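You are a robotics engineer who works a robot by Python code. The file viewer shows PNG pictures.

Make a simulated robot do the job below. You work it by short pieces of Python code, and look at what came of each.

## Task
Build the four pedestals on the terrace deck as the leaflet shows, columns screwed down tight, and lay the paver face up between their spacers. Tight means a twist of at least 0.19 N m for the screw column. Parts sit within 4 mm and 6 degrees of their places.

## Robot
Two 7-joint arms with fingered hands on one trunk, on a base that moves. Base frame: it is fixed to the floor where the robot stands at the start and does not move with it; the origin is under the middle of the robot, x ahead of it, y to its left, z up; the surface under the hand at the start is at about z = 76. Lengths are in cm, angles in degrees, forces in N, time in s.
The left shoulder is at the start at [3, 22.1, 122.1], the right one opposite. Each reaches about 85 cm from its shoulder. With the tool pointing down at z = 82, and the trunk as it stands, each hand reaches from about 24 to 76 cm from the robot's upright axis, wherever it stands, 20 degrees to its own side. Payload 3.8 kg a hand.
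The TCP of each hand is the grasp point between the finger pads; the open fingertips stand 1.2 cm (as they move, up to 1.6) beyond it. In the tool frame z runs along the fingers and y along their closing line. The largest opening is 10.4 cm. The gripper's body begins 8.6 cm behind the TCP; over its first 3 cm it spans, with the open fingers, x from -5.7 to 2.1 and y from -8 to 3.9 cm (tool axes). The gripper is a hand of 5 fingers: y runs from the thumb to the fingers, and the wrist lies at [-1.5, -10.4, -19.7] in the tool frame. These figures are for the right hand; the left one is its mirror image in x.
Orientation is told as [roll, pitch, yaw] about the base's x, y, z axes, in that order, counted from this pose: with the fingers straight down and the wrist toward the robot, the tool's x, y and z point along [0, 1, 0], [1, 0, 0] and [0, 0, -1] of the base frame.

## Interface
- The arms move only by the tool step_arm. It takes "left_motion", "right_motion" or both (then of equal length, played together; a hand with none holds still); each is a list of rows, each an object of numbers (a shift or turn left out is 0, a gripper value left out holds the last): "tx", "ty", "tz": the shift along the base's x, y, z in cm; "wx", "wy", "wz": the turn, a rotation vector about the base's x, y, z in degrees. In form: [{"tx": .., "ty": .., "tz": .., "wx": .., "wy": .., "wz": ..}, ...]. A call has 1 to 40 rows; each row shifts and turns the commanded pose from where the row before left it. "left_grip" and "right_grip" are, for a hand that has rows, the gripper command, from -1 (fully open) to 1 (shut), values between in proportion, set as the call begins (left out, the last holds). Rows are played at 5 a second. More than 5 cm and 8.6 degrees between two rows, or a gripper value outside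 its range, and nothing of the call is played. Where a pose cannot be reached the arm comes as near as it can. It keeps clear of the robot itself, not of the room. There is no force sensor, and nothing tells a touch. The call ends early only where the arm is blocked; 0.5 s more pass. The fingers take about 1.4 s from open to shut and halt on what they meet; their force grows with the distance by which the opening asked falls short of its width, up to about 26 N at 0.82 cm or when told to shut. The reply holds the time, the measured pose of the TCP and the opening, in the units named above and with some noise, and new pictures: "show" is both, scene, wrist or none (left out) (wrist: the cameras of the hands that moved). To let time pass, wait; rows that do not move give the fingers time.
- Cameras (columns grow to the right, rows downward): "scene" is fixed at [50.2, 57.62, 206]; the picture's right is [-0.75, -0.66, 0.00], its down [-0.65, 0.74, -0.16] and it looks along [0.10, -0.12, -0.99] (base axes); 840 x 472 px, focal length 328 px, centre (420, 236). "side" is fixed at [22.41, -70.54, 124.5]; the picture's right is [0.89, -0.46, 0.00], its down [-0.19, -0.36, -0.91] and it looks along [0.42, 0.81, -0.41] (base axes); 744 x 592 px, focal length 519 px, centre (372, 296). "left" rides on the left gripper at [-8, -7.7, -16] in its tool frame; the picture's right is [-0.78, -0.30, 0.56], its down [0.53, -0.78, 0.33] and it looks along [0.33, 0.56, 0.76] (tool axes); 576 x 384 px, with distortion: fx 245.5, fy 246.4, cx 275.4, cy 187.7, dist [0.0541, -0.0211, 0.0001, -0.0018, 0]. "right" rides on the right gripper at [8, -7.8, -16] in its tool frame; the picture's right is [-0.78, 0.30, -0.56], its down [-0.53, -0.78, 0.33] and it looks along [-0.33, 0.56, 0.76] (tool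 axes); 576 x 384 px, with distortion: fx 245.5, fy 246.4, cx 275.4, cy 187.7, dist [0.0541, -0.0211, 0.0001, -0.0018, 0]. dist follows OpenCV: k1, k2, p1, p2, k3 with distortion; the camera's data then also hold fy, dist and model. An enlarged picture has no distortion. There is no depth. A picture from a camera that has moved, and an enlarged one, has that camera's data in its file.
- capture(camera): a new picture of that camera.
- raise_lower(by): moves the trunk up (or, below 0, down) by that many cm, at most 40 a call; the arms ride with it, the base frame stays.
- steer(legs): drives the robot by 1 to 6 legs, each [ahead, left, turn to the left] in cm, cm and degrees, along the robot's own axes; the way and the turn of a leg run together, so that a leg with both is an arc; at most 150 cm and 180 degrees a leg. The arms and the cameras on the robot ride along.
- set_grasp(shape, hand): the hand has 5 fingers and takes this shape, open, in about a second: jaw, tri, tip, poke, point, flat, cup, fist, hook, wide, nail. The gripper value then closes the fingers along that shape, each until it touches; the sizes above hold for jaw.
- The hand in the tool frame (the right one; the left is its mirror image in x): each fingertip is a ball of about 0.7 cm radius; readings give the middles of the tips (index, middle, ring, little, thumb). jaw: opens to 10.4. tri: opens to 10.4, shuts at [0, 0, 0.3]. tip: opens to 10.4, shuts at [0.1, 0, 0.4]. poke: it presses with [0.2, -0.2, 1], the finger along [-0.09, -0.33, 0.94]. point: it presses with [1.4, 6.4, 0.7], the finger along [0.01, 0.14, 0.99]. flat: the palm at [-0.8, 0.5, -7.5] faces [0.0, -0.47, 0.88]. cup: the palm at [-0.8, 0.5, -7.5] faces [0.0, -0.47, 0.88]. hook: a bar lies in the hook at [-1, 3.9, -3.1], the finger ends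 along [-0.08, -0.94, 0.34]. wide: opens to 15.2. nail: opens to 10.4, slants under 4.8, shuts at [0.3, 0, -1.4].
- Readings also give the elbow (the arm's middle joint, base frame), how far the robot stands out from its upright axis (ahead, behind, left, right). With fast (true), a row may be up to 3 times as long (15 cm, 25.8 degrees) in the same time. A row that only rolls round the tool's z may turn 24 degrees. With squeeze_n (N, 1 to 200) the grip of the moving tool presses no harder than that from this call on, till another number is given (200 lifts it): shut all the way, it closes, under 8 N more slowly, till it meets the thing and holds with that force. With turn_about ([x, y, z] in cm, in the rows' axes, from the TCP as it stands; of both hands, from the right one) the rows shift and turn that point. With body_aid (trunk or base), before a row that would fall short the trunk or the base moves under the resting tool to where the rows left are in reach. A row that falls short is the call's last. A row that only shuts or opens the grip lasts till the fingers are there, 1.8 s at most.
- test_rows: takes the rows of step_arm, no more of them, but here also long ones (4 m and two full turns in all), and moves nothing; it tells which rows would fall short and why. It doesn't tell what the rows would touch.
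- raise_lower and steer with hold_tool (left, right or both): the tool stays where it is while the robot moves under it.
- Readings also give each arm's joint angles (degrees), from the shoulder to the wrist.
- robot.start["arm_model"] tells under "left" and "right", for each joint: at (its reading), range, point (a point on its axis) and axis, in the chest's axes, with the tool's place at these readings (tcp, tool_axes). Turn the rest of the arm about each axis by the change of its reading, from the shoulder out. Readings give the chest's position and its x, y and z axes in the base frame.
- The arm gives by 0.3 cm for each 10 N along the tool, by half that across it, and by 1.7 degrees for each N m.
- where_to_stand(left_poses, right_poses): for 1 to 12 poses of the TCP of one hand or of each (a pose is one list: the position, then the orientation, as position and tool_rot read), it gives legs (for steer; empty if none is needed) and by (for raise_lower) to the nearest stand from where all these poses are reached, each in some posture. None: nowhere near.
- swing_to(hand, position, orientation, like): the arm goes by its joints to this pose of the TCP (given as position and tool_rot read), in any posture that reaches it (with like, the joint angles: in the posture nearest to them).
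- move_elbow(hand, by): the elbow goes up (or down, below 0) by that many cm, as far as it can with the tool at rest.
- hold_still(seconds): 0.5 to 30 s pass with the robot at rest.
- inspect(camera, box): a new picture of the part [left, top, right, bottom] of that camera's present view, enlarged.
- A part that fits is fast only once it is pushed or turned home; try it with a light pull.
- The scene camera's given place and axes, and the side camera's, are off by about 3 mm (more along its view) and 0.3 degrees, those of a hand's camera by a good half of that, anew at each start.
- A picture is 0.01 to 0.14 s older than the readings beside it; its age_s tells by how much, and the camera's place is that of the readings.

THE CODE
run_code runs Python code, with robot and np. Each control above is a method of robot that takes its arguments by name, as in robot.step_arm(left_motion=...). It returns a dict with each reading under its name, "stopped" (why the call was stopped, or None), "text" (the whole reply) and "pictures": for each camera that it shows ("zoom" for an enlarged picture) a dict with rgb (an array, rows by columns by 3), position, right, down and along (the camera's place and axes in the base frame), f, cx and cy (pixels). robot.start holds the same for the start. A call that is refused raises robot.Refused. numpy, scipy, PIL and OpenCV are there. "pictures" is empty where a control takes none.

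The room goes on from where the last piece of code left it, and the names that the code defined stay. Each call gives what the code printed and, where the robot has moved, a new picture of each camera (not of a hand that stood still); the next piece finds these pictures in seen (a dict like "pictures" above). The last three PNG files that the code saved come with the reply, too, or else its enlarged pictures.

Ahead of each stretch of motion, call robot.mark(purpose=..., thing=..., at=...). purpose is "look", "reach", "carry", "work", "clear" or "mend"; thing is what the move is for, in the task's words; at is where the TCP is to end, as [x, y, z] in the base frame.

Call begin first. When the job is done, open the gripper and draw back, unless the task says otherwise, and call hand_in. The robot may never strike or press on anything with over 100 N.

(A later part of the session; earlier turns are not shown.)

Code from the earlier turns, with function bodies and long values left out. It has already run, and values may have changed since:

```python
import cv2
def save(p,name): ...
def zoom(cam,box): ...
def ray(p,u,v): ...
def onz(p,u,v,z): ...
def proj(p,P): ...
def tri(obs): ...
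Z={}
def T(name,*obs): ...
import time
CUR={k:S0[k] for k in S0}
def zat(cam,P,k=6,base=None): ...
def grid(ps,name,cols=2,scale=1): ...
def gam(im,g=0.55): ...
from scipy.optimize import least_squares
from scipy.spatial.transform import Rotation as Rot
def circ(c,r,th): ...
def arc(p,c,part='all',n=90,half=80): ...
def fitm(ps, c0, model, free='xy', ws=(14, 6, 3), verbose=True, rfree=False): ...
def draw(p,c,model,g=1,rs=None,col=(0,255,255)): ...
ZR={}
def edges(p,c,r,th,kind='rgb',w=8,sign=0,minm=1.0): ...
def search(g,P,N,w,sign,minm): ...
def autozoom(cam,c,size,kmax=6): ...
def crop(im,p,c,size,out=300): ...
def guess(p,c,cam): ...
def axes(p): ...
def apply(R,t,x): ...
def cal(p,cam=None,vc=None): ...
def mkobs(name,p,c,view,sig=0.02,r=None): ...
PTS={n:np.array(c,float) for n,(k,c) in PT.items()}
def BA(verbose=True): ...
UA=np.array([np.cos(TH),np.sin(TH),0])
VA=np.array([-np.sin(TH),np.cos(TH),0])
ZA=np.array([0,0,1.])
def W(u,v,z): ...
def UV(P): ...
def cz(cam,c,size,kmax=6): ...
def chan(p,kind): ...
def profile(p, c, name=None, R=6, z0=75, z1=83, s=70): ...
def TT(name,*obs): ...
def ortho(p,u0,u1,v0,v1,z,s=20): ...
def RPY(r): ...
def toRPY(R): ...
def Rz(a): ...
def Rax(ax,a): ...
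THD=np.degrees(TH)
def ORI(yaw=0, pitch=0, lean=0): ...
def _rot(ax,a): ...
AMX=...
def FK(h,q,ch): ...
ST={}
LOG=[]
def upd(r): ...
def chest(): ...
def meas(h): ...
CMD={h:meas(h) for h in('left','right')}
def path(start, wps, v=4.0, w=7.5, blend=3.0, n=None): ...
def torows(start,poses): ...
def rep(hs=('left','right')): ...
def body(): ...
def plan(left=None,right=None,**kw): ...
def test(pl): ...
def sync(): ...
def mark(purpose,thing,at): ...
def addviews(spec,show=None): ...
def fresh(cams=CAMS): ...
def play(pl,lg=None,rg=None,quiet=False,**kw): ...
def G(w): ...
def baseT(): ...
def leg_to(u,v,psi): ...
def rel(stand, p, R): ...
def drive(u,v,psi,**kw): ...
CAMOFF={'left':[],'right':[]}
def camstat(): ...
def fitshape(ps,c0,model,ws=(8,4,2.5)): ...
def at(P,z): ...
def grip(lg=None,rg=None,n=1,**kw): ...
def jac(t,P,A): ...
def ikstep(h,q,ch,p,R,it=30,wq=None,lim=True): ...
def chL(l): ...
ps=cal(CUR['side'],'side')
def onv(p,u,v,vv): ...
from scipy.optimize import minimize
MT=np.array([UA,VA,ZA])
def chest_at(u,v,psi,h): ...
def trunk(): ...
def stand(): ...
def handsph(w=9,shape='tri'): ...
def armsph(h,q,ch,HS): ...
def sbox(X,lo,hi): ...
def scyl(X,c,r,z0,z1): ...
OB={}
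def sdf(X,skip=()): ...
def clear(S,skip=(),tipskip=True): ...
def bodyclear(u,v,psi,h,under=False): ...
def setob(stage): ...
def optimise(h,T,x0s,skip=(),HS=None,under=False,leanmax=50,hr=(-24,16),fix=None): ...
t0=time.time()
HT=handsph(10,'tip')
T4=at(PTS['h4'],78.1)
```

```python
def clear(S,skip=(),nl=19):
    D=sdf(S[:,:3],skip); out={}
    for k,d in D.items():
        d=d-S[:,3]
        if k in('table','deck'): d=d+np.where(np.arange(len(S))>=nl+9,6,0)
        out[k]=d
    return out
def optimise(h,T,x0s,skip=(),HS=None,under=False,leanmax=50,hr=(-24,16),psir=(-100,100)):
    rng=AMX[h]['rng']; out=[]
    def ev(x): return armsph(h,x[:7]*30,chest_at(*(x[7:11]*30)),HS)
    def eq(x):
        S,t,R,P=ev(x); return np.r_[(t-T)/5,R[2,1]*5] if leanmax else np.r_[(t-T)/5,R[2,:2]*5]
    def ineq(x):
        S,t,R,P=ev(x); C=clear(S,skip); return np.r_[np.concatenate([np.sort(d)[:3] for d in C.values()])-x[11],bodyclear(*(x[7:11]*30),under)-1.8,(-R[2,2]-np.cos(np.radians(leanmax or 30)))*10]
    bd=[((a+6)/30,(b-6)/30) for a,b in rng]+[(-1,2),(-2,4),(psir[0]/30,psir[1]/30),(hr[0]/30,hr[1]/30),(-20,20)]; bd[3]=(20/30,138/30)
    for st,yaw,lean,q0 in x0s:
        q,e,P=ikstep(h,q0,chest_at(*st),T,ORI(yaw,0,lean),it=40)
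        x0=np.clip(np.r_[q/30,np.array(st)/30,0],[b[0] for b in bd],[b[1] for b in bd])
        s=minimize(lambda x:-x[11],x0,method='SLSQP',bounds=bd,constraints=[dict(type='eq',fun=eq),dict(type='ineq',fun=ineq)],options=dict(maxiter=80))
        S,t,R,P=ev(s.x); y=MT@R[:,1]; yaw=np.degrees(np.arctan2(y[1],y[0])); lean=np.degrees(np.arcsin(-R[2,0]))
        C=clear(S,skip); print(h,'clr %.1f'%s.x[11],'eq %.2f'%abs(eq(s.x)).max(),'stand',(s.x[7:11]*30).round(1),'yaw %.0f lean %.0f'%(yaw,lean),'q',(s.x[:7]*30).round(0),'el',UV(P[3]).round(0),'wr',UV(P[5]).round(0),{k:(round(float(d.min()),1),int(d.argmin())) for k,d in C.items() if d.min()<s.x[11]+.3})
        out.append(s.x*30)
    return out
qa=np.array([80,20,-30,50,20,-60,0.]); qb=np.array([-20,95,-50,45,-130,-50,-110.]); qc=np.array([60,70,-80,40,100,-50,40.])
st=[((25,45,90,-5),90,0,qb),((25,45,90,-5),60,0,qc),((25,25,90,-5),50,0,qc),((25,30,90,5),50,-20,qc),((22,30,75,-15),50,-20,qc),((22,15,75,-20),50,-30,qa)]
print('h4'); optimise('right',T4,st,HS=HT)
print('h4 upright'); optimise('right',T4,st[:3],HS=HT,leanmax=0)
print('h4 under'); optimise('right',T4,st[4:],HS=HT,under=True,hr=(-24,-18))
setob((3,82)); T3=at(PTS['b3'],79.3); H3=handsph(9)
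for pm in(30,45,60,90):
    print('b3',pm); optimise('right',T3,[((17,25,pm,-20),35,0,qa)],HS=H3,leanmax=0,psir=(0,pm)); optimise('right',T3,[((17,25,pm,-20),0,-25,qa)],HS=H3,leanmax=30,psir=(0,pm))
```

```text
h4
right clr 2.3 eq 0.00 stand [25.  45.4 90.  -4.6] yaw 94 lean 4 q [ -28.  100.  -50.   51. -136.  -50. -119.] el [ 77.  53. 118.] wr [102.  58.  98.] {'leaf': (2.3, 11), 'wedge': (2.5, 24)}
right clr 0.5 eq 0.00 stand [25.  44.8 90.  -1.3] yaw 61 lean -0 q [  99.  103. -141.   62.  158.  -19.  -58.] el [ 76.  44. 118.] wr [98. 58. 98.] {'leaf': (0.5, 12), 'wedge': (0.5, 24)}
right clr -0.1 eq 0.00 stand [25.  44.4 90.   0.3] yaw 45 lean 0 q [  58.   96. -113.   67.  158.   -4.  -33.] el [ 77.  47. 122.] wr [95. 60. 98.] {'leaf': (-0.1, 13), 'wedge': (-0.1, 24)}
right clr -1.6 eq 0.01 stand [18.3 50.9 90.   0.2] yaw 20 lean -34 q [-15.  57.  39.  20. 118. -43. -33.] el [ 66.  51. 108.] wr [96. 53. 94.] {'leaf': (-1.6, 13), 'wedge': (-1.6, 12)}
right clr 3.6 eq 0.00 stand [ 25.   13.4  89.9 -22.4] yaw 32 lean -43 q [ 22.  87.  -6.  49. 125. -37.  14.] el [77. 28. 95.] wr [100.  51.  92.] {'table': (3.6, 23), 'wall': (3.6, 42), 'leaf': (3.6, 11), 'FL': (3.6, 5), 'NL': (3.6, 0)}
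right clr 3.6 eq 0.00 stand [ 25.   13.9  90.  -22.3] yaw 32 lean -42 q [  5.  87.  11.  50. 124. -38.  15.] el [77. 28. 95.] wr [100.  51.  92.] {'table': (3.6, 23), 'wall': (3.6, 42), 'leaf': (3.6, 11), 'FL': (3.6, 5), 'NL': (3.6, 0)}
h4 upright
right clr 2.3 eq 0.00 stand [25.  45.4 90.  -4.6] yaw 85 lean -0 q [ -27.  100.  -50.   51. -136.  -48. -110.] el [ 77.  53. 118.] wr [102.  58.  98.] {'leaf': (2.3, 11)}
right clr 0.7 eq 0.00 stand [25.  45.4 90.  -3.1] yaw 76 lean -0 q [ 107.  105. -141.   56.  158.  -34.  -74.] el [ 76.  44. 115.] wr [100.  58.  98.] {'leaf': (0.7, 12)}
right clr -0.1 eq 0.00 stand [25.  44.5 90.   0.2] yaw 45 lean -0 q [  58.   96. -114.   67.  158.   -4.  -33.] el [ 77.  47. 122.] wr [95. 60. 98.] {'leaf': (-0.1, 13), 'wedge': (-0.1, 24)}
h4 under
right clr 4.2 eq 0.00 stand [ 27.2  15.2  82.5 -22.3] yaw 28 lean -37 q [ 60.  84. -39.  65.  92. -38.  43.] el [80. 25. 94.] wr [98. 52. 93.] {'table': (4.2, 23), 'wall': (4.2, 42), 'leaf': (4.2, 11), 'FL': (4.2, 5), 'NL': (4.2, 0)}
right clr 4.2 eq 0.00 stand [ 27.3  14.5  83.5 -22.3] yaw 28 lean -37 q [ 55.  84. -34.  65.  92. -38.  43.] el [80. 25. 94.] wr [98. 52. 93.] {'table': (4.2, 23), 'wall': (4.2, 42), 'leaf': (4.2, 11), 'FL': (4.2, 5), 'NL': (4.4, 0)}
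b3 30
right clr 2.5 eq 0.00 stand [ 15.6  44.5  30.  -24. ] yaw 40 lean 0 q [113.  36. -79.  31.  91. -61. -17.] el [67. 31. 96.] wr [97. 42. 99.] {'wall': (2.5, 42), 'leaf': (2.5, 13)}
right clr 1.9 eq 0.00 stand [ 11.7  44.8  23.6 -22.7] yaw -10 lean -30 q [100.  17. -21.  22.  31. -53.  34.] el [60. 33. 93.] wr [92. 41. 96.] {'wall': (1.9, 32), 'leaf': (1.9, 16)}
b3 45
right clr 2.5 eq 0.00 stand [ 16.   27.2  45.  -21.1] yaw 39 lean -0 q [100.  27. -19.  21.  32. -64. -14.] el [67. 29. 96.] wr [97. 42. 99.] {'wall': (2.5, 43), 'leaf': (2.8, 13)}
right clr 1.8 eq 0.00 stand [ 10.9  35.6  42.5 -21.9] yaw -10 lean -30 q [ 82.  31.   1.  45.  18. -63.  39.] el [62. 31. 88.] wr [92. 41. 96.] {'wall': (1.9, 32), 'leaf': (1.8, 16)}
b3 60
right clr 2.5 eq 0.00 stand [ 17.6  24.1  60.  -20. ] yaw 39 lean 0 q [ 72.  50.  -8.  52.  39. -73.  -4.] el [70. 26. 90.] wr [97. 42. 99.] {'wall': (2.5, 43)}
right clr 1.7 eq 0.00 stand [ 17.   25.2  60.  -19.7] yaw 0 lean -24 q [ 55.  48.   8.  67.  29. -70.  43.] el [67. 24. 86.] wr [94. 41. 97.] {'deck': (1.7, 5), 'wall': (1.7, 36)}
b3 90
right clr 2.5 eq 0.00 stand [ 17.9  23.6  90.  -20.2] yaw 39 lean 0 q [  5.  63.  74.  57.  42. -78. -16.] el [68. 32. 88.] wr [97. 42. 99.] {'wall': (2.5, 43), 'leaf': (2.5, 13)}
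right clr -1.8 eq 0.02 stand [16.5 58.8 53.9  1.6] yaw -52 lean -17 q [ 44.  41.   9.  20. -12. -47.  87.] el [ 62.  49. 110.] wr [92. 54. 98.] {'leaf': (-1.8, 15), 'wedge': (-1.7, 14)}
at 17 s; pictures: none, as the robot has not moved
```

```python
def swivel(h,q,ch,dz):
    q=np.array(q,float); p,R,P,A=FK(h,q,ch); z0=P[3][2]
    for i in range(400):
        t,Rc,P,A=FK(h,q,ch); J=jac(t,P,A); n=np.linalg.svd(J)[2][-1]
        g=sum(np.cross(A[k],P[3]-P[k])[2]*n[k] for k in range(3))
        if abs(P[3][2]-z0-dz)<.15 or abs(g)<.3: break
        q=q+np.sign(g)*np.sign(z0+dz-P[3][2])*n*.8; q,e,P=ikstep(h,q,ch,p,R,it=3)
    return q
def sim(h,poses,q=None,ch=None,skip=(),HS=None,verbose=True,top=4):
    q=np.array(ST[h+'_joint angles'] if q is None else q,float); ch=ch or chest(); HS=handsph(9) if HS is None else HS; worst={}; emax=0; qs=[]
    for i,(p,R) in enumerate(poses):
        q,e,P=ikstep(h,q,ch,p,R); emax=max(emax,e); qs.append(q); S=armsph(h,q,ch,HS)[0]
        for k,d in clear(S,skip).items():
            if k not in worst or d.min()<worst[k][0]: worst[k]=(round(float(d.min()),1),int(d.argmin()),i)
    qs=np.array(qs); rng=AMX[h]['rng']; mg=np.minimum(qs-rng[:,0],rng[:,1]-qs).min(0)
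    if verbose: print(h,'err %.1f'%emax,'q',q.round(0),'margin',int(mg.min()),'j%d'%(mg.argmin()+1),'el',UV(P[3]).round(0),sorted(worst.items(),key=lambda a:a[1][0])[:top])
    sim.last=dict(qs=qs,err=emax,mg=mg,worst=worst)
    return q
OB.clear()
for n in('c1','c2','c3','c4'): OB[n]=(UV(PTS[n]),3,76,81.5)
for n in('b3','b4'): OB[n]=(UV(PTS[n]),3.5,76,80.3)
for h,ring,yaw in(('right','FR',10),('left','FL',-10)):
    s0=(CMD[h][0]+W(-1.5,0,5),CMD[h][1])
    for dz in(0,3,5,7):
        q=sim(h,path(CMD[h],[s0]),verbose=False); q=swivel(h,q,chest(),dz)
        sim(h,path(s0,[(at(PTS[ring],84),ORI(yaw)),(at(PTS[ring],80.9),None)]),q)
```

```text
right err 0.0 q [ 59.  32. -26. 114.  36. -96.  27.] margin 16 j6 el [ 50. -17.  82.] [('c1', (-3.9, 5, 7)), ('table', (-0.7, 5, 7)), ('deck', (3.6, 5, 3)), ('c2', (5.7, 36, 7))]
right err 0.0 q [ 82.  52. -56. 114.  53. -80.  43.] margin 30 j4 el [ 50. -24.  92.] [('c2', (5.7, 36, 7)), ('c1', (6.6, 5, 4)), ('deck', (6.7, 27, 7)), ('paver', (6.9, 44, 7))]
right err 0.0 q [ 97.  57. -74. 114.  59. -72.  48.] margin 30 j4 el [ 50. -26.  96.] [('c2', (5.7, 36, 7)), ('deck', (6.7, 27, 7)), ('paver', (6.9, 44, 7)), ('wall', (8.5, 36, 0))]
right err 0.0 q [113.  58. -92. 114.  64. -65.  52.] margin 30 j4 el [ 50. -26. 101.] [('c2', (5.7, 36, 7)), ('deck', (6.7, 27, 7)), ('paver', (6.9, 44, 7)), ('wall', (8.5, 36, 0))]
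left err 0.0 q [  57.   24.  -24.  113.   28. -100.   24.] margin 12 j6 el [51. 52. 80.] [('table', (-2.4, 6, 6)), ('leaf', (2.3, 16, 0)), ('deck', (3.7, 6, 2)), ('wall', (8.3, 36, 0))]
left err 0.0 q [ 77.  46. -51. 113.  49. -85.  43.] margin 28 j6 el [51. 61. 89.] [('leaf', (2.5, 16, 0)), ('table', (6.6, 6, 6)), ('deck', (6.7, 27, 6)), ('wedge', (7.5, 11, 0))]
left err 0.0 q [ 92.  52. -68. 113.  55. -77.  49.] margin 30 j4 el [51. 63. 94.] [('leaf', (2.6, 16, 0)), ('deck', (6.7, 27, 6)), ('wedge', (7.5, 11, 0)), ('wall', (8.3, 36, 0))]
left err 0.0 q [106.  54. -85. 113.  60. -70.  54.] margin 30 j4 el [51. 63. 99.] [('leaf', (2.7, 16, 0)), ('deck', (6.7, 27, 6)), ('wedge', (7.8, 12, 0)), ('wall', (8.3, 36, 0))]
at 17 s; pictures: none, as the robot has not moved
```

```python
mark('carry','pedestal bases',at(PTS['FR'],80.9))
for h in('right','left'):
    r=robot.move_elbow(hand=h,by=4); upd(r); print(r['stopped'])
rep()
wp={h:[(CMD[h][0]+W(-1,0,4.8),None),(at(PTS[ring],84)+W(2,0,0),ORI(yaw)),(at(PTS[ring],82.3),None)] for h,ring,yaw in(('right','FR',10),('left','FL',-10))}
pl=plan(**wp,v=3)
good=True
for h in pl: sim(h,pl[h]); good&=min(v[0] for v in sim.last['worst'].values())>1.5
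if good: play(pl)
```

```text
None
None
left uv [101.05  30.96  79.24] err [-0.04  0.09  0.04] rot [ 0.09 -0.04 -0.01] open 5.01 elb [60.38 45.69 96.08] q [99.7, 13.6, -63.0, 39.2, 64.8, -60.7, -0.4]
right uv [100.67  14.27  79.35] err [ 0.04 -0.03  0.15] rot [ 0.    0.   -0.01] open 5.06 elb [61.04 -3.22 97.73] q [104.2, 6.8, -74.6, 35.1, 71.2, -57.3, 6.1]
left err 0.0 q [ 90.  50. -63. 113.  55. -80.  47.] margin 31 j4 el [52. 62. 94.] [('leaf', (2.4, 16, 3)), ('wall', (5.3, 36, 0)), ('wedge', (7.5, 11, 2)), ('deck', (8.1, 27, 10))]
right err 0.0 q [101.  57. -76. 113.  61. -73.  48.] margin 30 j2 el [ 50. -26.  97.] [('c2', (5.0, 37, 8)), ('wall', (5.8, 36, 0)), ('paver', (7.5, 44, 10)), ('deck', (8.1, 27, 10))]
left uv [80.68 33.35 82.23] err [-0.05  0.01 -0.07] rot [ 0.21  0.06 -0.11] open 5.01 elb [51.57 62.32 94.05] q [90.1, 50.4, -63.7, 113.1, 55.5, -80.0, 47.7]
right uv [80.7   2.9  82.41] err [-0.02 -0.03  0.11] rot [0.18 0.13 0.19] open 5.07 elb [ 50.05 -25.64  97.68] q [101.0, 56.8, -75.9, 113.4, 61.9, -72.5, 48.1]
at 22 s; pictures: scene, right, left, side
```

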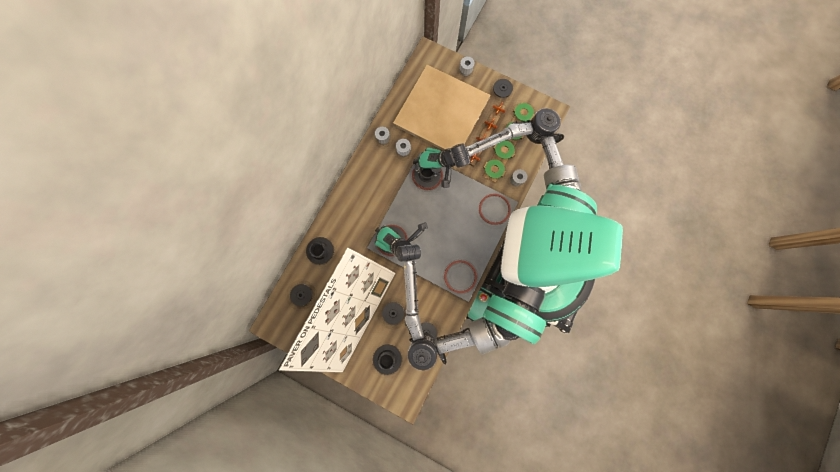

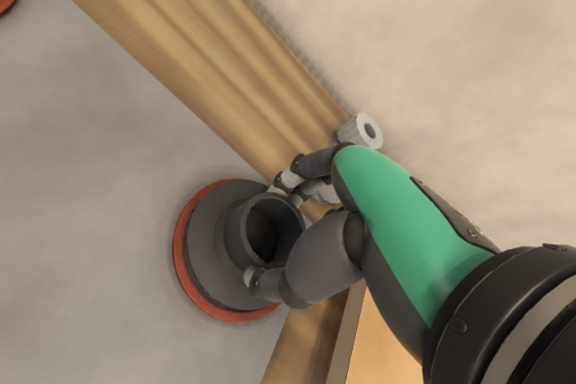

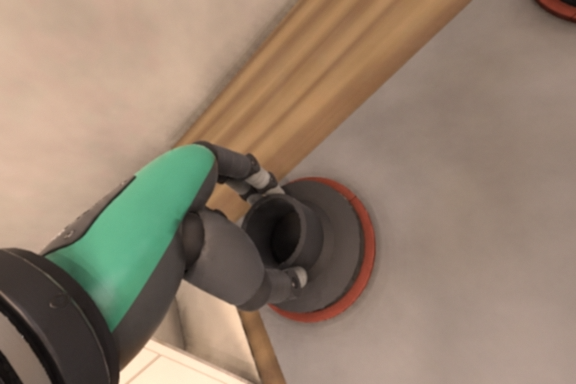

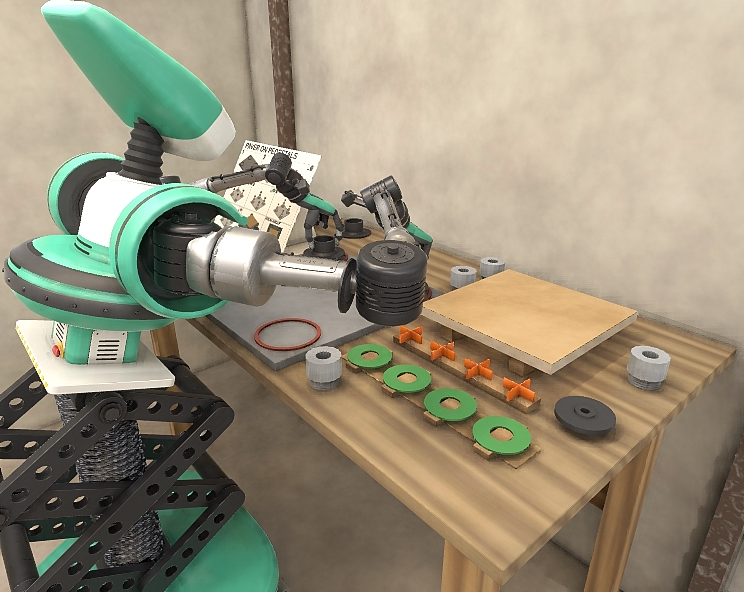

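```python
fresh(); camstat()
ps=[cal(ZR['NR',c],c) for c in('side','left','right')]
c,M=fitshape(ps,PTS['NR'],[(0,6.29,'far','red',-1,90),(0,5.59,'near','red',1,80),(-.5,6.29,'near','red',-1,70),(-.5,5.59,'far','red',1,70)],ws=(4,2.5))
def circ2(c,dz,r,th,tl):
    Rt=Rot.from_rotvec([tl[0],tl[1],0]).as_matrix(); return np.stack([r*np.cos(th),r*np.sin(th),dz+0*th],-1)@Rt.T+c
def fit5(ps,c0,model,tilt=True,ws=(14,7,3),tl0=(0,0),zs=None,tsig=3,verbose=True,mask=None):
    x=np.r_[c0,tl0].astype(float)
    for w in ws:
        E=[]
        for p in ps:
            for m in model:
                th=arc(p,x[:3],m[2],n=120,half=m[5] if len(m)>5 else 80); P=proj(p,circ2(x[:3],m[0],m[1],th,x[3:])); Tn=proj(p,circ2(x[:3],m[0],m[1],th+1e-3,x[3:]))-P
                N=np.stack([Tn[:,1],-Tn[:,0]],-1); N/=np.linalg.norm(N,axis=1)[:,None]; N*=np.sign((N*(proj(p,circ2(x[:3],m[0],m[1]*1.01,th,x[3:]))-P)).sum(1))[:,None]
                q,ok=search(chan(p,m[3]),P,N,w,m[4],1.0); E.append((p,m,q[ok],N[ok],th[ok]))
        def pix(x): return np.concatenate([((proj(p,circ2(x[:3],m[0],m[1],th,x[3:]))-q)*N).sum(1) for p,m,q,N,th in E if len(th)])
        fs=max(w/6,.6)
        def res(x):
            r=pix(x)/fs; r=np.sign(r)*np.sqrt(np.log1p(r*r))
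            return np.r_[r,x[3:]/np.radians(tsig if tilt else .01),(x[2]-c0[2])/(zs or 100)]
        s=least_squares(res,x); x=s.x
    r=pix(x); sd=np.sqrt(np.diag(np.linalg.inv(s.jac.T@s.jac)))
    if verbose: print('uv',UV(x[:3]),'tilt',np.degrees(UV([x[3],x[4],0]))[:2],'inl',(abs(r)<1.2).sum(),len(r),'sd',sd[:3],np.degrees(sd[3:]))
    return dict(c=x[:3],tl=x[3:],n=int((abs(r)<1.2).sum()),N=len(r),model=model,E=E)
def show(p,fs,size,g=.6,out=420,c=None):
    im=gam(p,g).copy(); c=fs[0]['c'] if c is None else c; im=crop(im,p,c,size,out); d=(c-p['position'])@np.array(p['along']); u,v=proj(p,c); k=out/(size/d*p['f'])
    for f,col in zip(fs,[(0,255,255),(255,255,0),(255,0,255)]):
        for m in f['model']:
            th=arc(p,f['c'],m[2],n=70,half=m[5] if len(m)>5 else 80)
            for q in proj(p,circ2(f['c'],m[0],m[1],th,f['tl'])): 
                a=(q-[u,v])*k+out/2; cv2.circle(im,(int(a[0]),int(a[1])),1,col,-1)
    return im
MRING=[(0,6.29,'far','red',-1,90),(-.45,6.29,'near','red',-1,80)]
MHELD=[(0,5.45,'far','log',1,110),(-.35,5.44,'near','log',1,80),(3.7,2.54,'near','log',1,80),(3.72,3.0,'near','log',-1,70),(3.72,3.0,'far','log',1,80)]
ims=[];F={}
for h,n in(('right','FR'),('left','FL')):
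    c=CMD[h][0]-[0,0,2.65]; p=cz(h,c,16); pp=[p]+([cz('side',c,15)] if h=='left' else [])
    fb=fit5([p],c,MHELD,zs=.3); fr=fit5([p],PTS[n],MRING,tilt=False,zs=.02); F[h]=(fb,fr); print(n,UV(PTS[n]),'base-ring',UV(fb['c']-fr['c']))
    ims+=[show(q,[fb,fr],16,out=500) for q in pp]
grid(ims,'a.png',3)
```

```text
[50.33  2.96 78.35] [(np.float64(0.0), np.float64(6.24)), (np.float64(-0.01), np.float64(5.57)), (np.float64(-0.44), np.float64(6.2)), (np.float64(-0.44), np.float64(5.62))] 444 540 0.28
uv [80.31  3.55 80.01] tilt [2.45 2.58] inl 139 237 sd [0.01 0.01 0.01] [0.1  0.08]
uv [80.77  2.96 78.36] tilt [0. 0.] inl 60 72 sd [0.   0.01 0.02] [0.01 0.01]
FR [80.72  2.93 78.35] base-ring [-0.46  0.59  1.66]
uv [80.54 32.99 80.  ] tilt [-2.43  1.35] inl 140 225 sd [0.01 0.01 0.01] [0.11 0.08]
uv [81.01 33.45 78.34] tilt [0. 0.] inl 65 79 sd [0.01 0.01 0.02] [0.01 0.01]
FL [80.73 33.34 78.35] base-ring [-0.47 -0.47  1.66]
at 22 s; pictures: a.png
```

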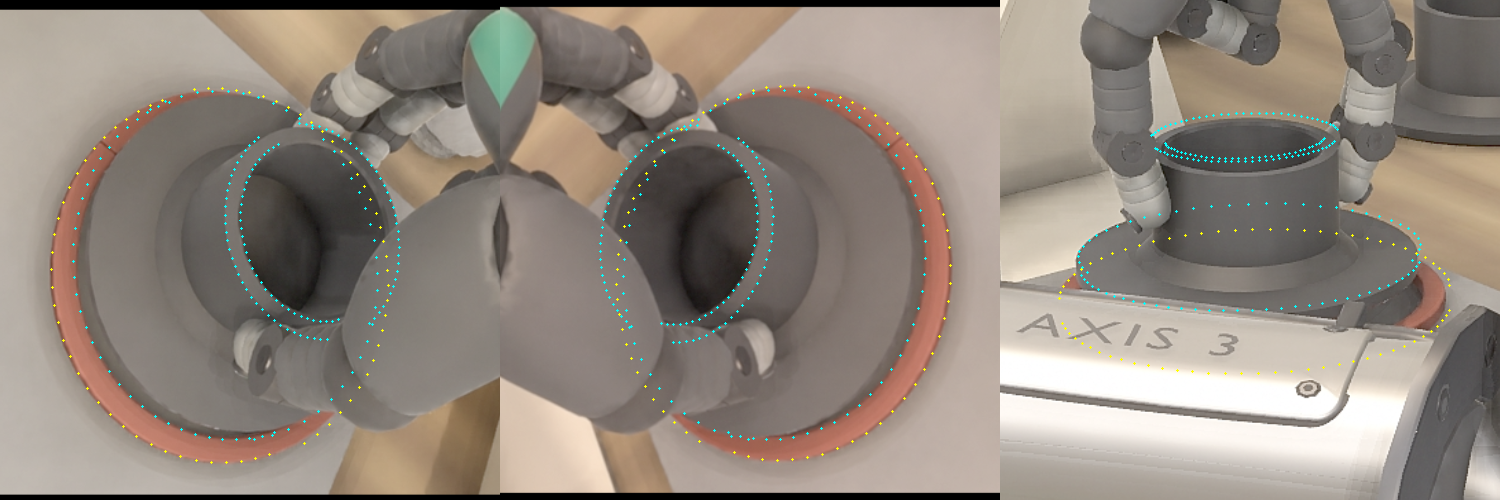

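```python
MRING=[(0,6.25,'far','red',-1,90),(-.44,6.21,'near','red',-1,85)]
MHELD=[(0,5.45,'far','red',1,100),(3.7,2.54,'near','log',1,80),(3.72,3.0,'near','log',-1,70),(3.7,2.54,'far','log',1,80),(0,5.45,'near','log',-1,80)]
ims=[]
for h,n in(('right','FR'),('left','FL')):
    c=CMD[h][0]-[0,0,2.65]; p=cz(h,c,15); pp=[p]+([cz('side',c,15)] if h=='left' else [])
    fb=fit5(pp,c,MHELD,zs=.1,ws=(4,3,2)); fr=fit5(pp,PTS[n],MRING,tilt=False,zs=.02,ws=(6,3,2)); F[h]=(fb,fr); print(n,UV(PTS[n]),'base-ring',UV(fb['c']-fr['c']),'base-tcp',UV(fb['c']-CMD[h][0]))
    ims+=[show(q,[fb,fr],15,out=600) for q in pp]
grid(ims,'a.png',3)
```

```text
uv [80.71  3.22 79.41] tilt [0.67 1.12] inl 173 221 sd [0.01 0.01 0.01] [0.09 0.08]
uv [80.69  3.   78.36] tilt [0. 0.] inl 51 74 sd [0.01 0.01 0.02] [0.01 0.01]
FR [80.72  2.93 78.35] base-ring [0.02 0.22 1.05] base-tcp [-0.01  0.29 -2.89]
uv [80.8  33.34 79.55] tilt [-0.36 -0.06] inl 315 449 sd [0.   0.01 0.  ] [0.07 0.06]
uv [80.92 33.4  78.37] tilt [ 0. -0.] inl 67 113 sd [0.   0.01 0.01] [0.01 0.01]
FL [80.73 33.34 78.35] base-ring [-0.13 -0.06  1.18] base-tcp [ 0.07 -0.   -2.75]
at 22 s; pictures: a.png
```

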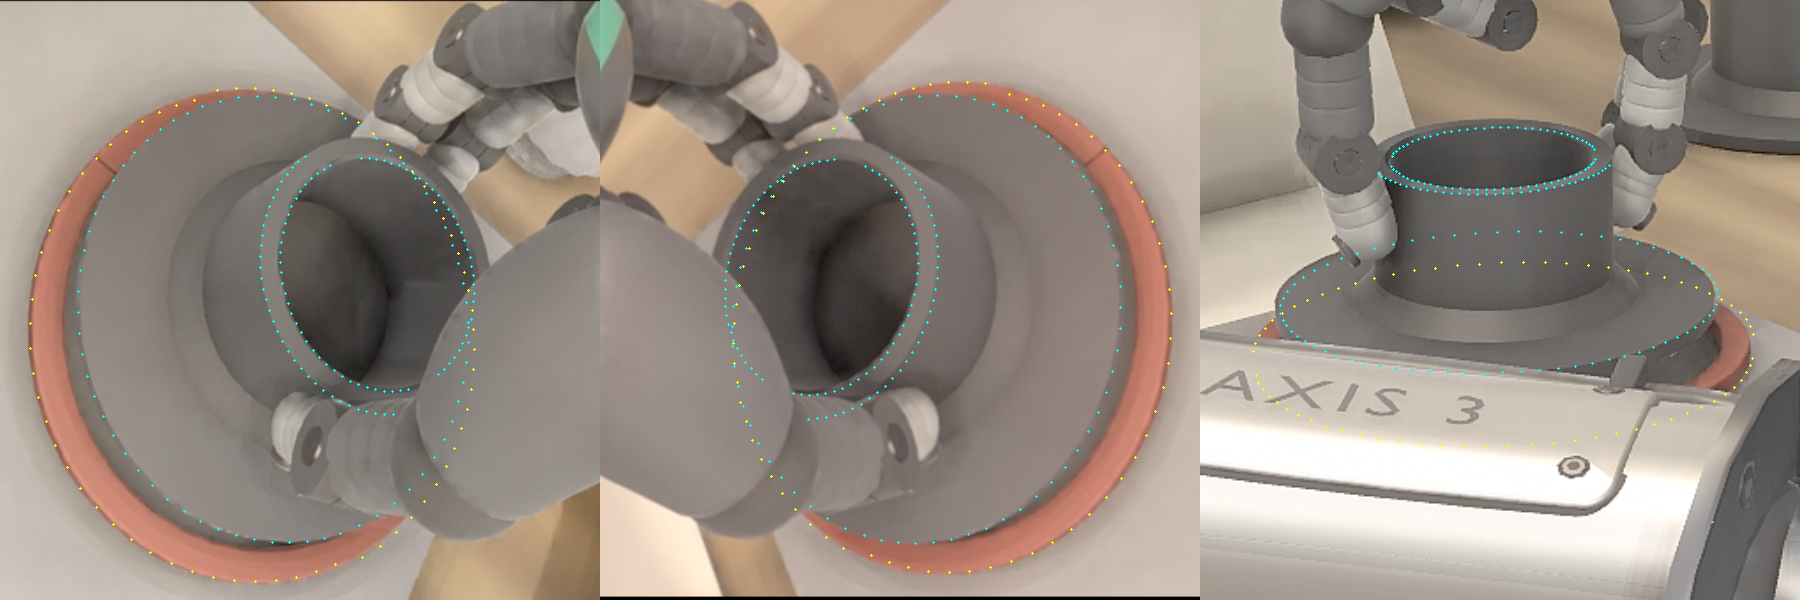

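```python
ims=[]
MF=[(0,5.45,'all','red',1)]
for h,n in(('right','FR'),('left','FL')):
    fb,fr=F[h]; p=cz('scene',fb['c'],16)
    c=fb['c'].copy(); c[2]=79.6
    f=fit5([p],c,MF,tilt=False,zs=.02,ws=(5,3,2)); f2=fit5([p],PTS[n],MRING,tilt=False,zs=.02,ws=(4,2))
    ims.append(show(p,[f,f2],16,out=500))
    ph=cz(h,c,15); f=fit5([p,ph],c,MHELD[:1]+[(3.7,2.54,'all','log',1)],zs=.3,ws=(4,3,2)); ims.append(show(ph,[f],15,out=500))
    print(h,'cam tcp',UV(np.array(CUR[h]['position'])-CMD[h][1]@np.array([8 if h=='right' else -8,-7.75,-16])-CMD[h][0]))
grid(ims,'a.png',4)
```

```text
uv [80.49  3.4  79.61] tilt [-0.  0.] inl 58 76 sd [0.01 0.01 0.02] [0.01 0.01]
uv [80.72  2.92 78.36] tilt [ 0. -0.] inl 78 84 sd [0.01 0.01 0.02] [0.01 0.01]
uv [80.74  3.21 79.39] tilt [1.2  0.48] inl 141 219 sd [0.02 0.01 0.02] [0.13 0.17]
right cam tcp [0.09 0.01 0.11]
uv [80.9  33.38 79.61] tilt [-0. -0.] inl 43 85 sd [0.01 0.01 0.02] [0.01 0.01]
uv [80.74 33.35 78.36] tilt [-0. -0.] inl 67 72 sd [0.01 0.01 0.02] [0.01 0.01]
uv [80.75 33.27 79.6 ] tilt [-0.1   1.22] inl 130 211 sd [0.01 0.01 0.01] [0.1  0.11]
left cam tcp [ 0.08 -0.11 -0.1 ]
at 22 s; pictures: a.png
```

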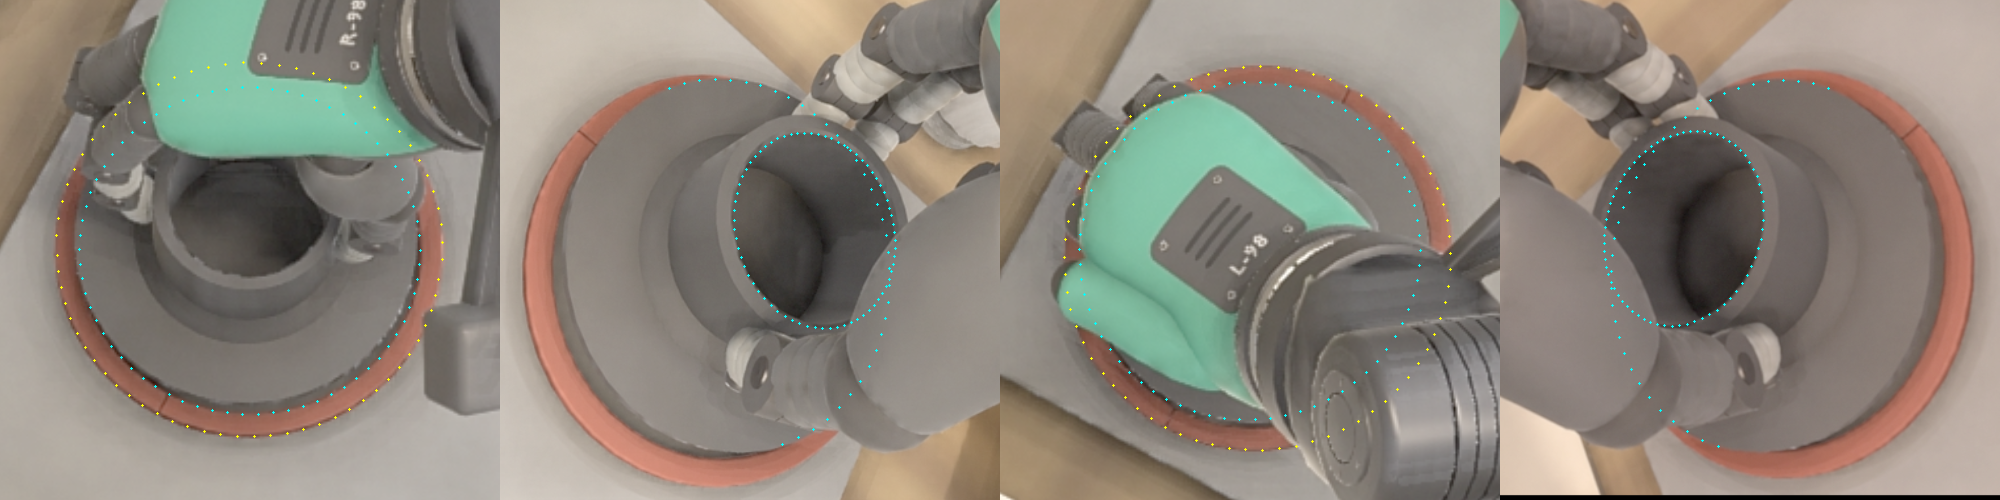

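```python
pr=CMD['right'][0]+W(0,-.26,0); plf=CMD['left'][0]+W(.04,.03,0)
pl=plan(right=[(pr-[0,0,.3],None),(pr-[0,0,1.22],None)],left=[(plf-[0,0,.3],None),(plf-[0,0,1.35],None)],v=.5,blend=0)
play(pl); fresh(); camstat()
ims=[]
for h,n in(('right','FR'),('left','FL')):
    c=at(PTS[n],78.3); p=cz(h,c,15); pp=[p,cz('side' if h=='left' else 'scene',c,15)]
    fb=fit5(pp,c,[(3.7,2.54,'all','log',1),(3.72,3.0,'near','log',-1,60)],zs=.3,ws=(5,3,2),tilt=False); fr=fit5([p],PTS[n],MRING,tilt=False,zs=.02,ws=(6,3,2))
    ims+=[show(q,[fb,fr],15,out=480) for q in pp]
grid(ims,'a.png',4)
```

```text
left uv [80.71 33.44 81.  ] err [-0.06  0.08  0.05] rot [ 0.23  0.16 -0.11] open 5.02 elb [51.63 62.4  93.95] q [89.9, 51.0, -65.4, 113.1, 54.8, -78.2, 48.2]
right uv [80.72  2.64 81.24] err [ 0.   -0.03  0.16] rot [0.08 0.12 0.19] open 5.01 elb [ 49.87 -25.84  97.74] q [101.4, 57.5, -78.2, 113.5, 61.2, -70.5, 48.6]
uv [80.78  2.89 78.33] tilt [-0.  0.] inl 226 279 sd [0.01 0.   0.01] [0.01 0.01]
uv [80.72  2.94 78.36] tilt [0. 0.] inl 56 83 sd [0.01 0.01 0.01] [0.01 0.01]
uv [80.79 33.58 78.33] tilt [-0.  0.] inl 233 309 sd [0. 0. 0.] [0.01 0.01]
uv [80.84 33.45 78.4 ] tilt [-0.  0.] inl 56 79 sd [0.01 0.01 0.01] [0.01 0.01]
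at 23 s; pictures: scene, right, left, side, a.png
```

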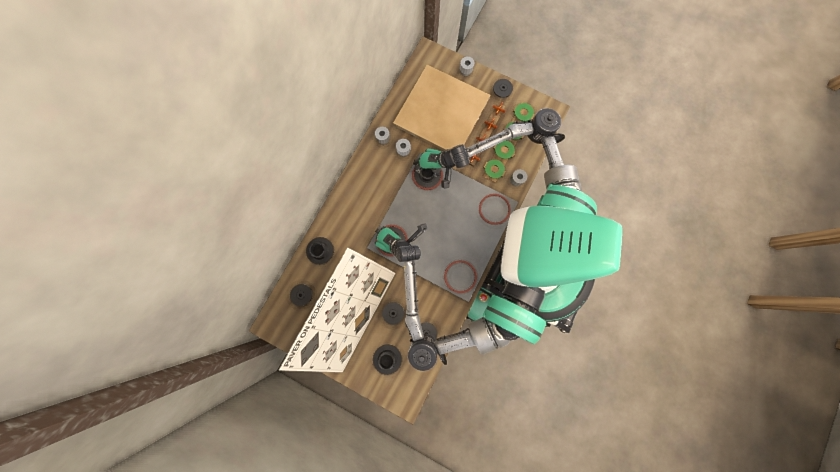

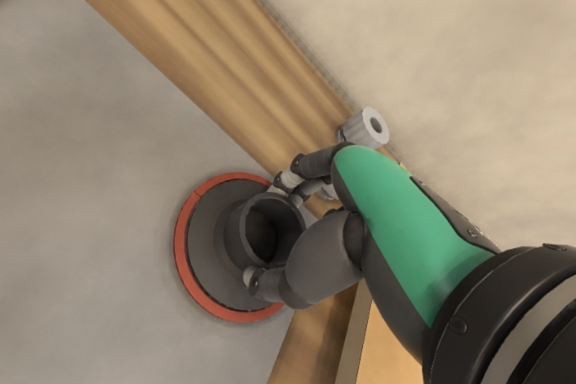

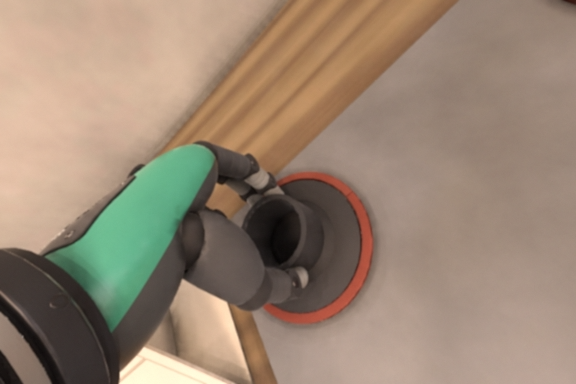

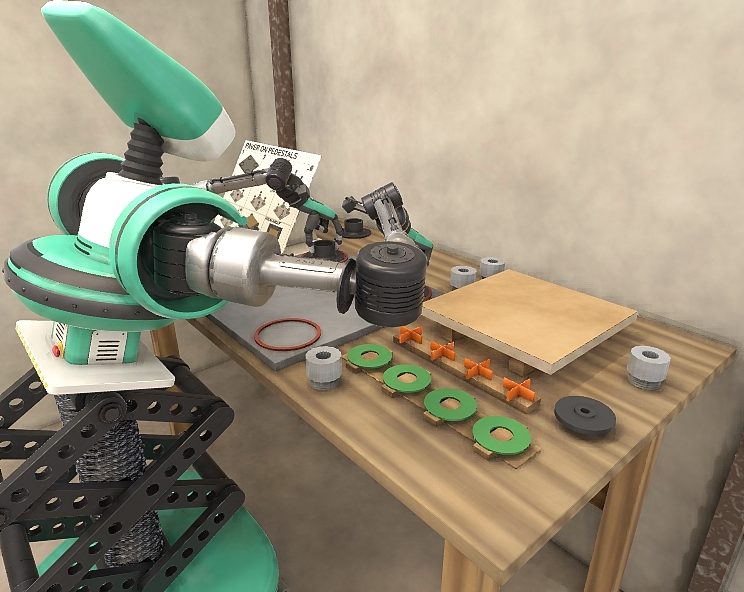

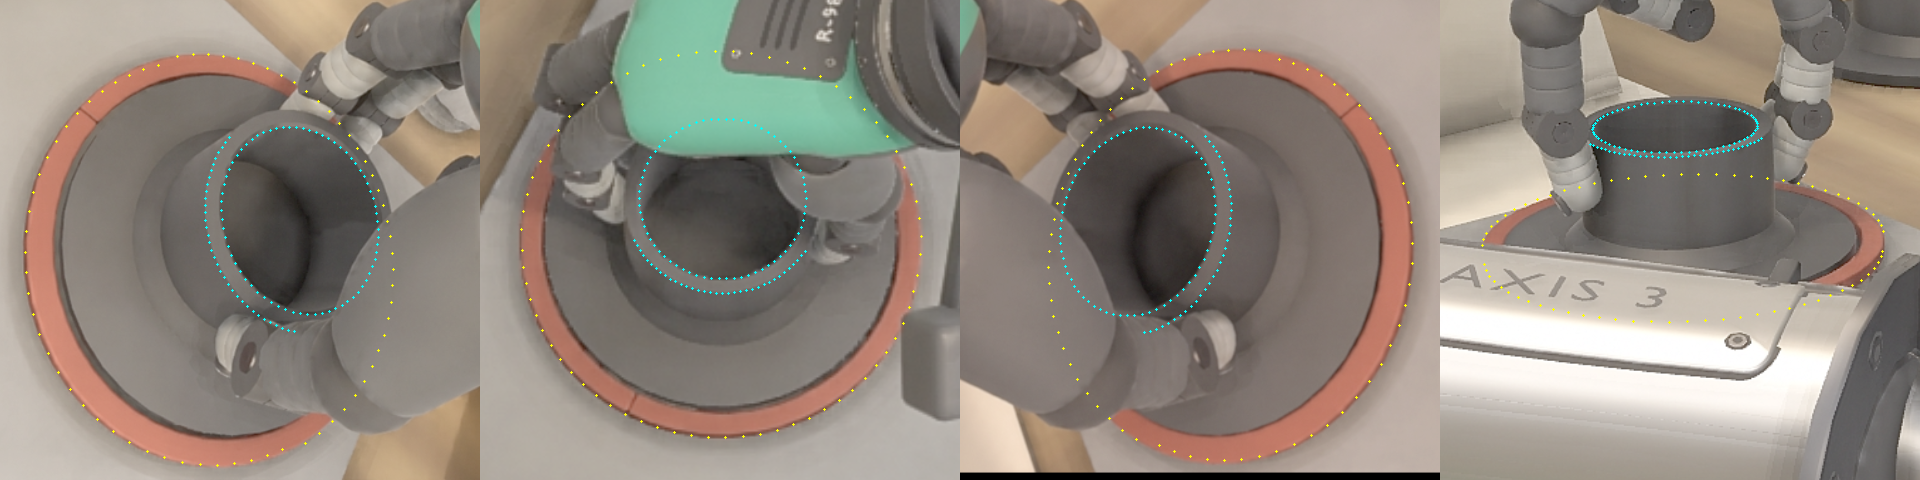

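```python
for n in('FR','FL'): OB[n]=(UV(PTS[n]),3.2,77,82.05)
def simdrive(st0,st1,h_,qs,skip=(),HS=None):
    worst={}; bc=[]
    for f in np.linspace(0,1,15):
        st=np.array(st0)*(1-f)+np.array(st1)*f; ch=chest_at(*st,h_); bc.append(bodyclear(*st,h_))
        for h,q in qs.items():
            for k,d in clear(armsph(h,q,ch,handsph(9) if HS is None else HS)[0],skip).items():
                kk=h[0]+':'+k
                if kk not in worst or d.min()<worst[kk][0]: worst[kk]=(round(float(d.min()),1),int(d.argmin()),round(f,2))
    print('drive',np.min(bc,0).round(1),sorted(worst.items(),key=lambda a:a[1][0])[:4])
def selfc(ql,qr,ch):
    A=armsph('left',ql,ch,handsph(9))[0][2:]; B=armsph('right',qr,ch,handsph(9))[0][2:]
    return (np.linalg.norm(A[:,None,:3]-B[None,:,:3],axis=2)-A[:,None,3]-B[None,:,3]).min()
sB=(16.5,25,55); chB=chest_at(*sB,-20)
tr={'right':(W(92,35,89),ORI(40)),'left':(W(50,62,89),ORI(30))}
wp1={h:[(CMD[h][0]+[0,0,6.5],None),rel(sB,*tr[h])] for h in tr}
pl=plan(**wp1); q1={h:sim(h,pl[h],skip=('FR','FL')) for h in pl}; print(selfc(q1['left'],q1['right'],chest()))
simdrive(stand(),sB,-20,q1)
q2=sim('right',path(tr['right'],[(at(PTS['b3'],85)+W(-1,-1.5,0),ORI(40)),(at(PTS['b3'],82.5),None),(at(PTS['b3'],79.3),None)],v=2),q1['right'],chB,skip=('b3',))
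q3=sim('left',path(tr['left'],[(at(PTS['b4'],85),ORI(20)),(at(PTS['b4'],79.3),None)],v=2),q1['left'],chB,skip=('b4',))
```

```text
left err 0.0 q [102.  22. -68. 115.  58. -94.  60.] margin 21 j6 el [60. 50. 97.] [('leaf', (4.9, 42, 1)), ('deck', (8.0, 27, 0)), ('table', (10.2, 27, 0)), ('wedge', (10.7, 16, 0))]
right err 0.0 q [106.  98. -72.  97.  83. -68.  15.] margin 28 j4 el [ 31. -32. 101.] [('paver', (5.4, 37, 4)), ('c2', (6.3, 36, 0)), ('deck', (8.9, 27, 0)), ('table', (11.1, 27, 0))]
31.21705951447378
drive [-0.7  4.7 24.8 63.9] [('r:paver', (6.4, 33, np.float64(0.0))), ('r:c2', (6.5, 37, np.float64(0.5))), ('r:FR', (7.0, 29, np.float64(0.57))), ('l:FL', (7.2, 37, np.float64(0.36)))]
right err 0.0 q [101.  55. -73.  40.  79. -56.  -0.] margin 38 j4 el [70. 24. 98.] [('leaf', (-2.2, 24, 7)), ('wall', (2.5, 42, 12)), ('wedge', (3.0, 24, 13)), ('table', (7.3, 27, 13))]
left err 0.0 q [ 96.  13. -72.  77.  58. -67.  27.] margin 23 j6 el [18. 72. 94.] [('wedge', (7.0, 33, 12)), ('leaf', (7.2, 32, 12)), ('table', (7.3, 27, 12)), ('deck', (23.6, 27, 0))]
at 23 s; pictures: none, as the robot has not moved
```

```python
for sB,yaw,lean in[((16.5,25,55),35,-15),((16.5,25,55),45,-15),((17,23,60),45,-15),((17,23,60),40,-18)]:
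    chB=chest_at(*sB,-20); print(sB,yaw,lean)
    tr={'right':(W(95,30,88),ORI(yaw,0,lean)),'left':(W(50,62,89),ORI(30))}
    wp1={h:[(CMD[h][0]+[0,0,6.5],None),rel(sB,*tr[h])] for h in tr}
    pl=plan(**wp1); q1={h:sim(h,pl[h],skip=('FR','FL')) for h in pl}
    simdrive(stand(),sB,-20,q1)
    q2=sim('right',path(tr['right'],[(at(PTS['b3'],84)+W(-.5,-9,0),None),(at(PTS['b3'],83),None),(at(PTS['b3'],79.3),None)],v=2),q1['right'],chB,skip=('b3',))
```

```text
(16.5, 25, 55) 35 -15
left err 0.0 q [102.  22. -68. 115.  58. -94.  60.] margin 21 j6 el [60. 50. 97.] [('leaf', (4.9, 42, 1)), ('deck', (7.8, 27, 0)), ('table', (10.0, 27, 0)), ('wedge', (10.6, 16, 0))]
right err 0.0 q [104. 102. -74.  84. 102. -63.   5.] margin 27 j4 el [ 29. -32. 101.] [('paver', (5.1, 37, 5)), ('c2', (6.2, 36, 0)), ('deck', (8.8, 27, 0)), ('table', (11.0, 27, 0))]
drive [-0.7  4.7 24.8 63.9] [('r:paver', (5.2, 37, np.float64(0.14))), ('r:c2', (5.4, 37, np.float64(0.57))), ('r:c3', (6.5, 37, np.float64(0.57))), ('l:FL', (7.2, 37, np.float64(0.36)))]
right err 0.0 q [102.  54. -74.  32.  97. -55.  -3.] margin 29 j4 el [70. 24. 98.] [('wall', (1.7, 42, 14)), ('leaf', (3.5, 24, 9)), ('wedge', (6.8, 24, 14)), ('table', (7.2, 23, 14))]
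(16.5, 25, 55) 45 -15
left err 0.0 q [102.  22. -68. 115.  58. -94.  60.] margin 21 j6 el [60. 50. 97.] [('leaf', (4.9, 42, 1)), ('deck', (7.8, 27, 0)), ('table', (10.0, 27, 0)), ('wedge', (10.6, 16, 0))]
right err 0.0 q [104.  99. -73.  77. 109. -67.  -9.] margin 28 j4 el [ 30. -32. 101.] [('paver', (5.1, 37, 6)), ('c2', (6.2, 36, 0)), ('deck', (8.8, 27, 0)), ('table', (11.0, 27, 0))]
drive [-0.7  4.7 24.8 63.9] [('r:paver', (5.2, 37, np.float64(0.14))), ('r:c2', (5.3, 37, np.float64(0.57))), ('r:c3', (6.5, 37, np.float64(0.57))), ('l:FL', (7.2, 37, np.float64(0.36)))]
right err 0.7 q [102.  44. -52.  13.  85. -63. -25.] margin 10 j4 el [69. 29. 99.] [('wall', (1.3, 42, 10)), ('leaf', (3.9, 24, 12)), ('table', (7.2, 27, 14)), ('wedge', (7.3, 24, 14))]
(17, 23, 60) 45 -15
left err 0.0 q [103.  18. -68. 109.  59. -90.  55.] margin 24 j6 el [60. 48. 97.] [('leaf', (4.9, 42, 1)), ('deck', (7.9, 27, 0)), ('table', (10.1, 27, 0)), ('wedge', (10.7, 16, 0))]
right err 0.0 q [105. 106. -75.  80. 109. -66.  -8.] margin 25 j4 el [ 27. -32. 101.] [('paver', (5.1, 37, 5)), ('c2', (6.3, 36, 0)), ('deck', (8.9, 27, 0)), ('table', (11.1, 27, 0))]
drive [-1.1  4.7 25.5 66.2] [('r:paver', (5.2, 37, np.float64(0.14))), ('r:c2', (5.4, 37, np.float64(0.57))), ('r:c3', (6.6, 37, np.float64(0.64))), ('l:FL', (6.7, 37, np.float64(0.36)))]
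right err 0.0 q [104.  52. -74.  16. 106. -61. -24.] margin 13 j4 el [70. 28. 99.] [('wall', (1.1, 42, 14)), ('leaf', (4.0, 24, 10)), ('table', (7.2, 23, 14)), ('wedge', (7.8, 24, 14))]
(17, 23, 60) 40 -18
left err 0.0 q [103.  18. -68. 109.  59. -90.  55.] margin 24 j6 el [60. 48. 97.] [('leaf', (4.9, 42, 1)), ('deck', (7.9, 27, 0)), ('table', (10.1, 27, 0)), ('wedge', (10.7, 16, 0))]
right err 0.0 q [105. 107. -76.  81. 110. -64.  -3.] margin 25 j4 el [ 26. -32. 101.] [('paver', (5.1, 37, 4)), ('c2', (6.3, 36, 0)), ('deck', (8.9, 27, 0)), ('table', (11.1, 27, 0))]
drive [-1.1  4.7 25.5 66.2] [('r:paver', (5.2, 37, np.float64(0.5))), ('r:c2', (5.4, 37, np.float64(0.57))), ('r:c3', (6.3, 37, np.float64(0.64))), ('l:FL', (6.7, 37, np.float64(0.36)))]
right err 0.0 q [102.  58. -76.  26. 107. -58. -13.] margin 24 j4 el [71. 25. 98.] [('wall', (1.2, 42, 14)), ('leaf', (4.4, 24, 10)), ('table', (7.0, 23, 14)), ('wedge', (8.2, 24, 14))]
at 23 s; pictures: none, as the robot has not moved
```

```python
MOUNT={}
def campose(h):
    a=np.array(CAMOFF[h]); off=(a[:,:3].sum(0)+6*np.array([8 if h=='right' else -8,-7.75,-16]))/(len(a)+6); M=a[:,3:].mean(0).reshape(3,3); U,_,Vt=np.linalg.svd(M); M=U@Vt
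    R=axes(CUR[h])@M.T; return np.array(CUR[h]['position'])-R@off,R
def sync():
    fresh(('left','right')); camstat()
    for h in CMD:
        p,R=campose(h); p2,R2=meas(h); CMD[h]=((p+p2)/2,Rot.from_matrix([R,R2]).mean().as_matrix())
mark('clear','pedestal bases',CMD['right'][0]+[0,0,6.5])
grip(G(9),G(9),quiet=True)
sB=(16.5,25,55)
tr={'right':(W(95,30,88),ORI(35,0,-15)),'left':(W(50,62,89),ORI(30))}
pl=plan(**{h:[(CMD[h][0]+[0,0,6.5],None),rel(sB,*tr[h])] for h in tr})
mark('reach','pedestal bases',at(PTS['b3'],79.3))
play(pl); drive(*sB)
```

```text
left tips [[-0.88, 5.22, 0.4], [0.88, 5.15, 0.44], [2.44, -0.72, -5.61], [3.64, -0.79, -6.26], [-0.03, -5.28, 0.32]]
right tips [[0.93, 5.24, 0.38], [-0.84, 5.22, 0.36], [-2.49, -0.65, -5.53], [-3.68, -0.71, -6.38], [0.02, -5.26, 0.33]]
left uv [70.5  13.17 88.99] err [-0.13 -0.05 -0.01] rot [ 0.09 -0.04 -0.  ] open 9.12 elb [59.83 49.74 97.12] q [102.5, 21.7, -67.5, 114.8, 58.5, -93.9, 59.8]
right uv [ 70.48 -42.08  88.18] err [ 0.07 -0.09  0.18] rot [-0.03 -0.09  0.2 ] open 9.12 elb [ 28.91 -32.01 100.33] q [102.2, 102.0, -72.1, 83.7, 102.7, -63.0, 4.8]
base uv [16.58 24.83] head 55.19 chest [ 20.74  30.41 100.69] bow 19.6 [-9.4, 36.2] [56.7, 34.7, 36.5, 69.9] t 31.4
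left uv [49.75 61.97 89.02] err [-0.12 -0.02  0.04] rot [-0.02 -0.   -0.  ] open 9.12 elb [13.8  74.13 96.84] q [102.5, 21.8, -67.4, 114.8, 58.6, -93.9, 59.7]
right uv [95.25 30.33 88.13] err [-0.   -0.    0.01] rot [-0.    0.03  0.  ] open 9.12 elb [ 63.19   1.77 100.64] q [102.1, 102.1, -72.1, 83.8, 102.5, -63.0, 4.9]
at 31 s; pictures: scene, right, left, side
```

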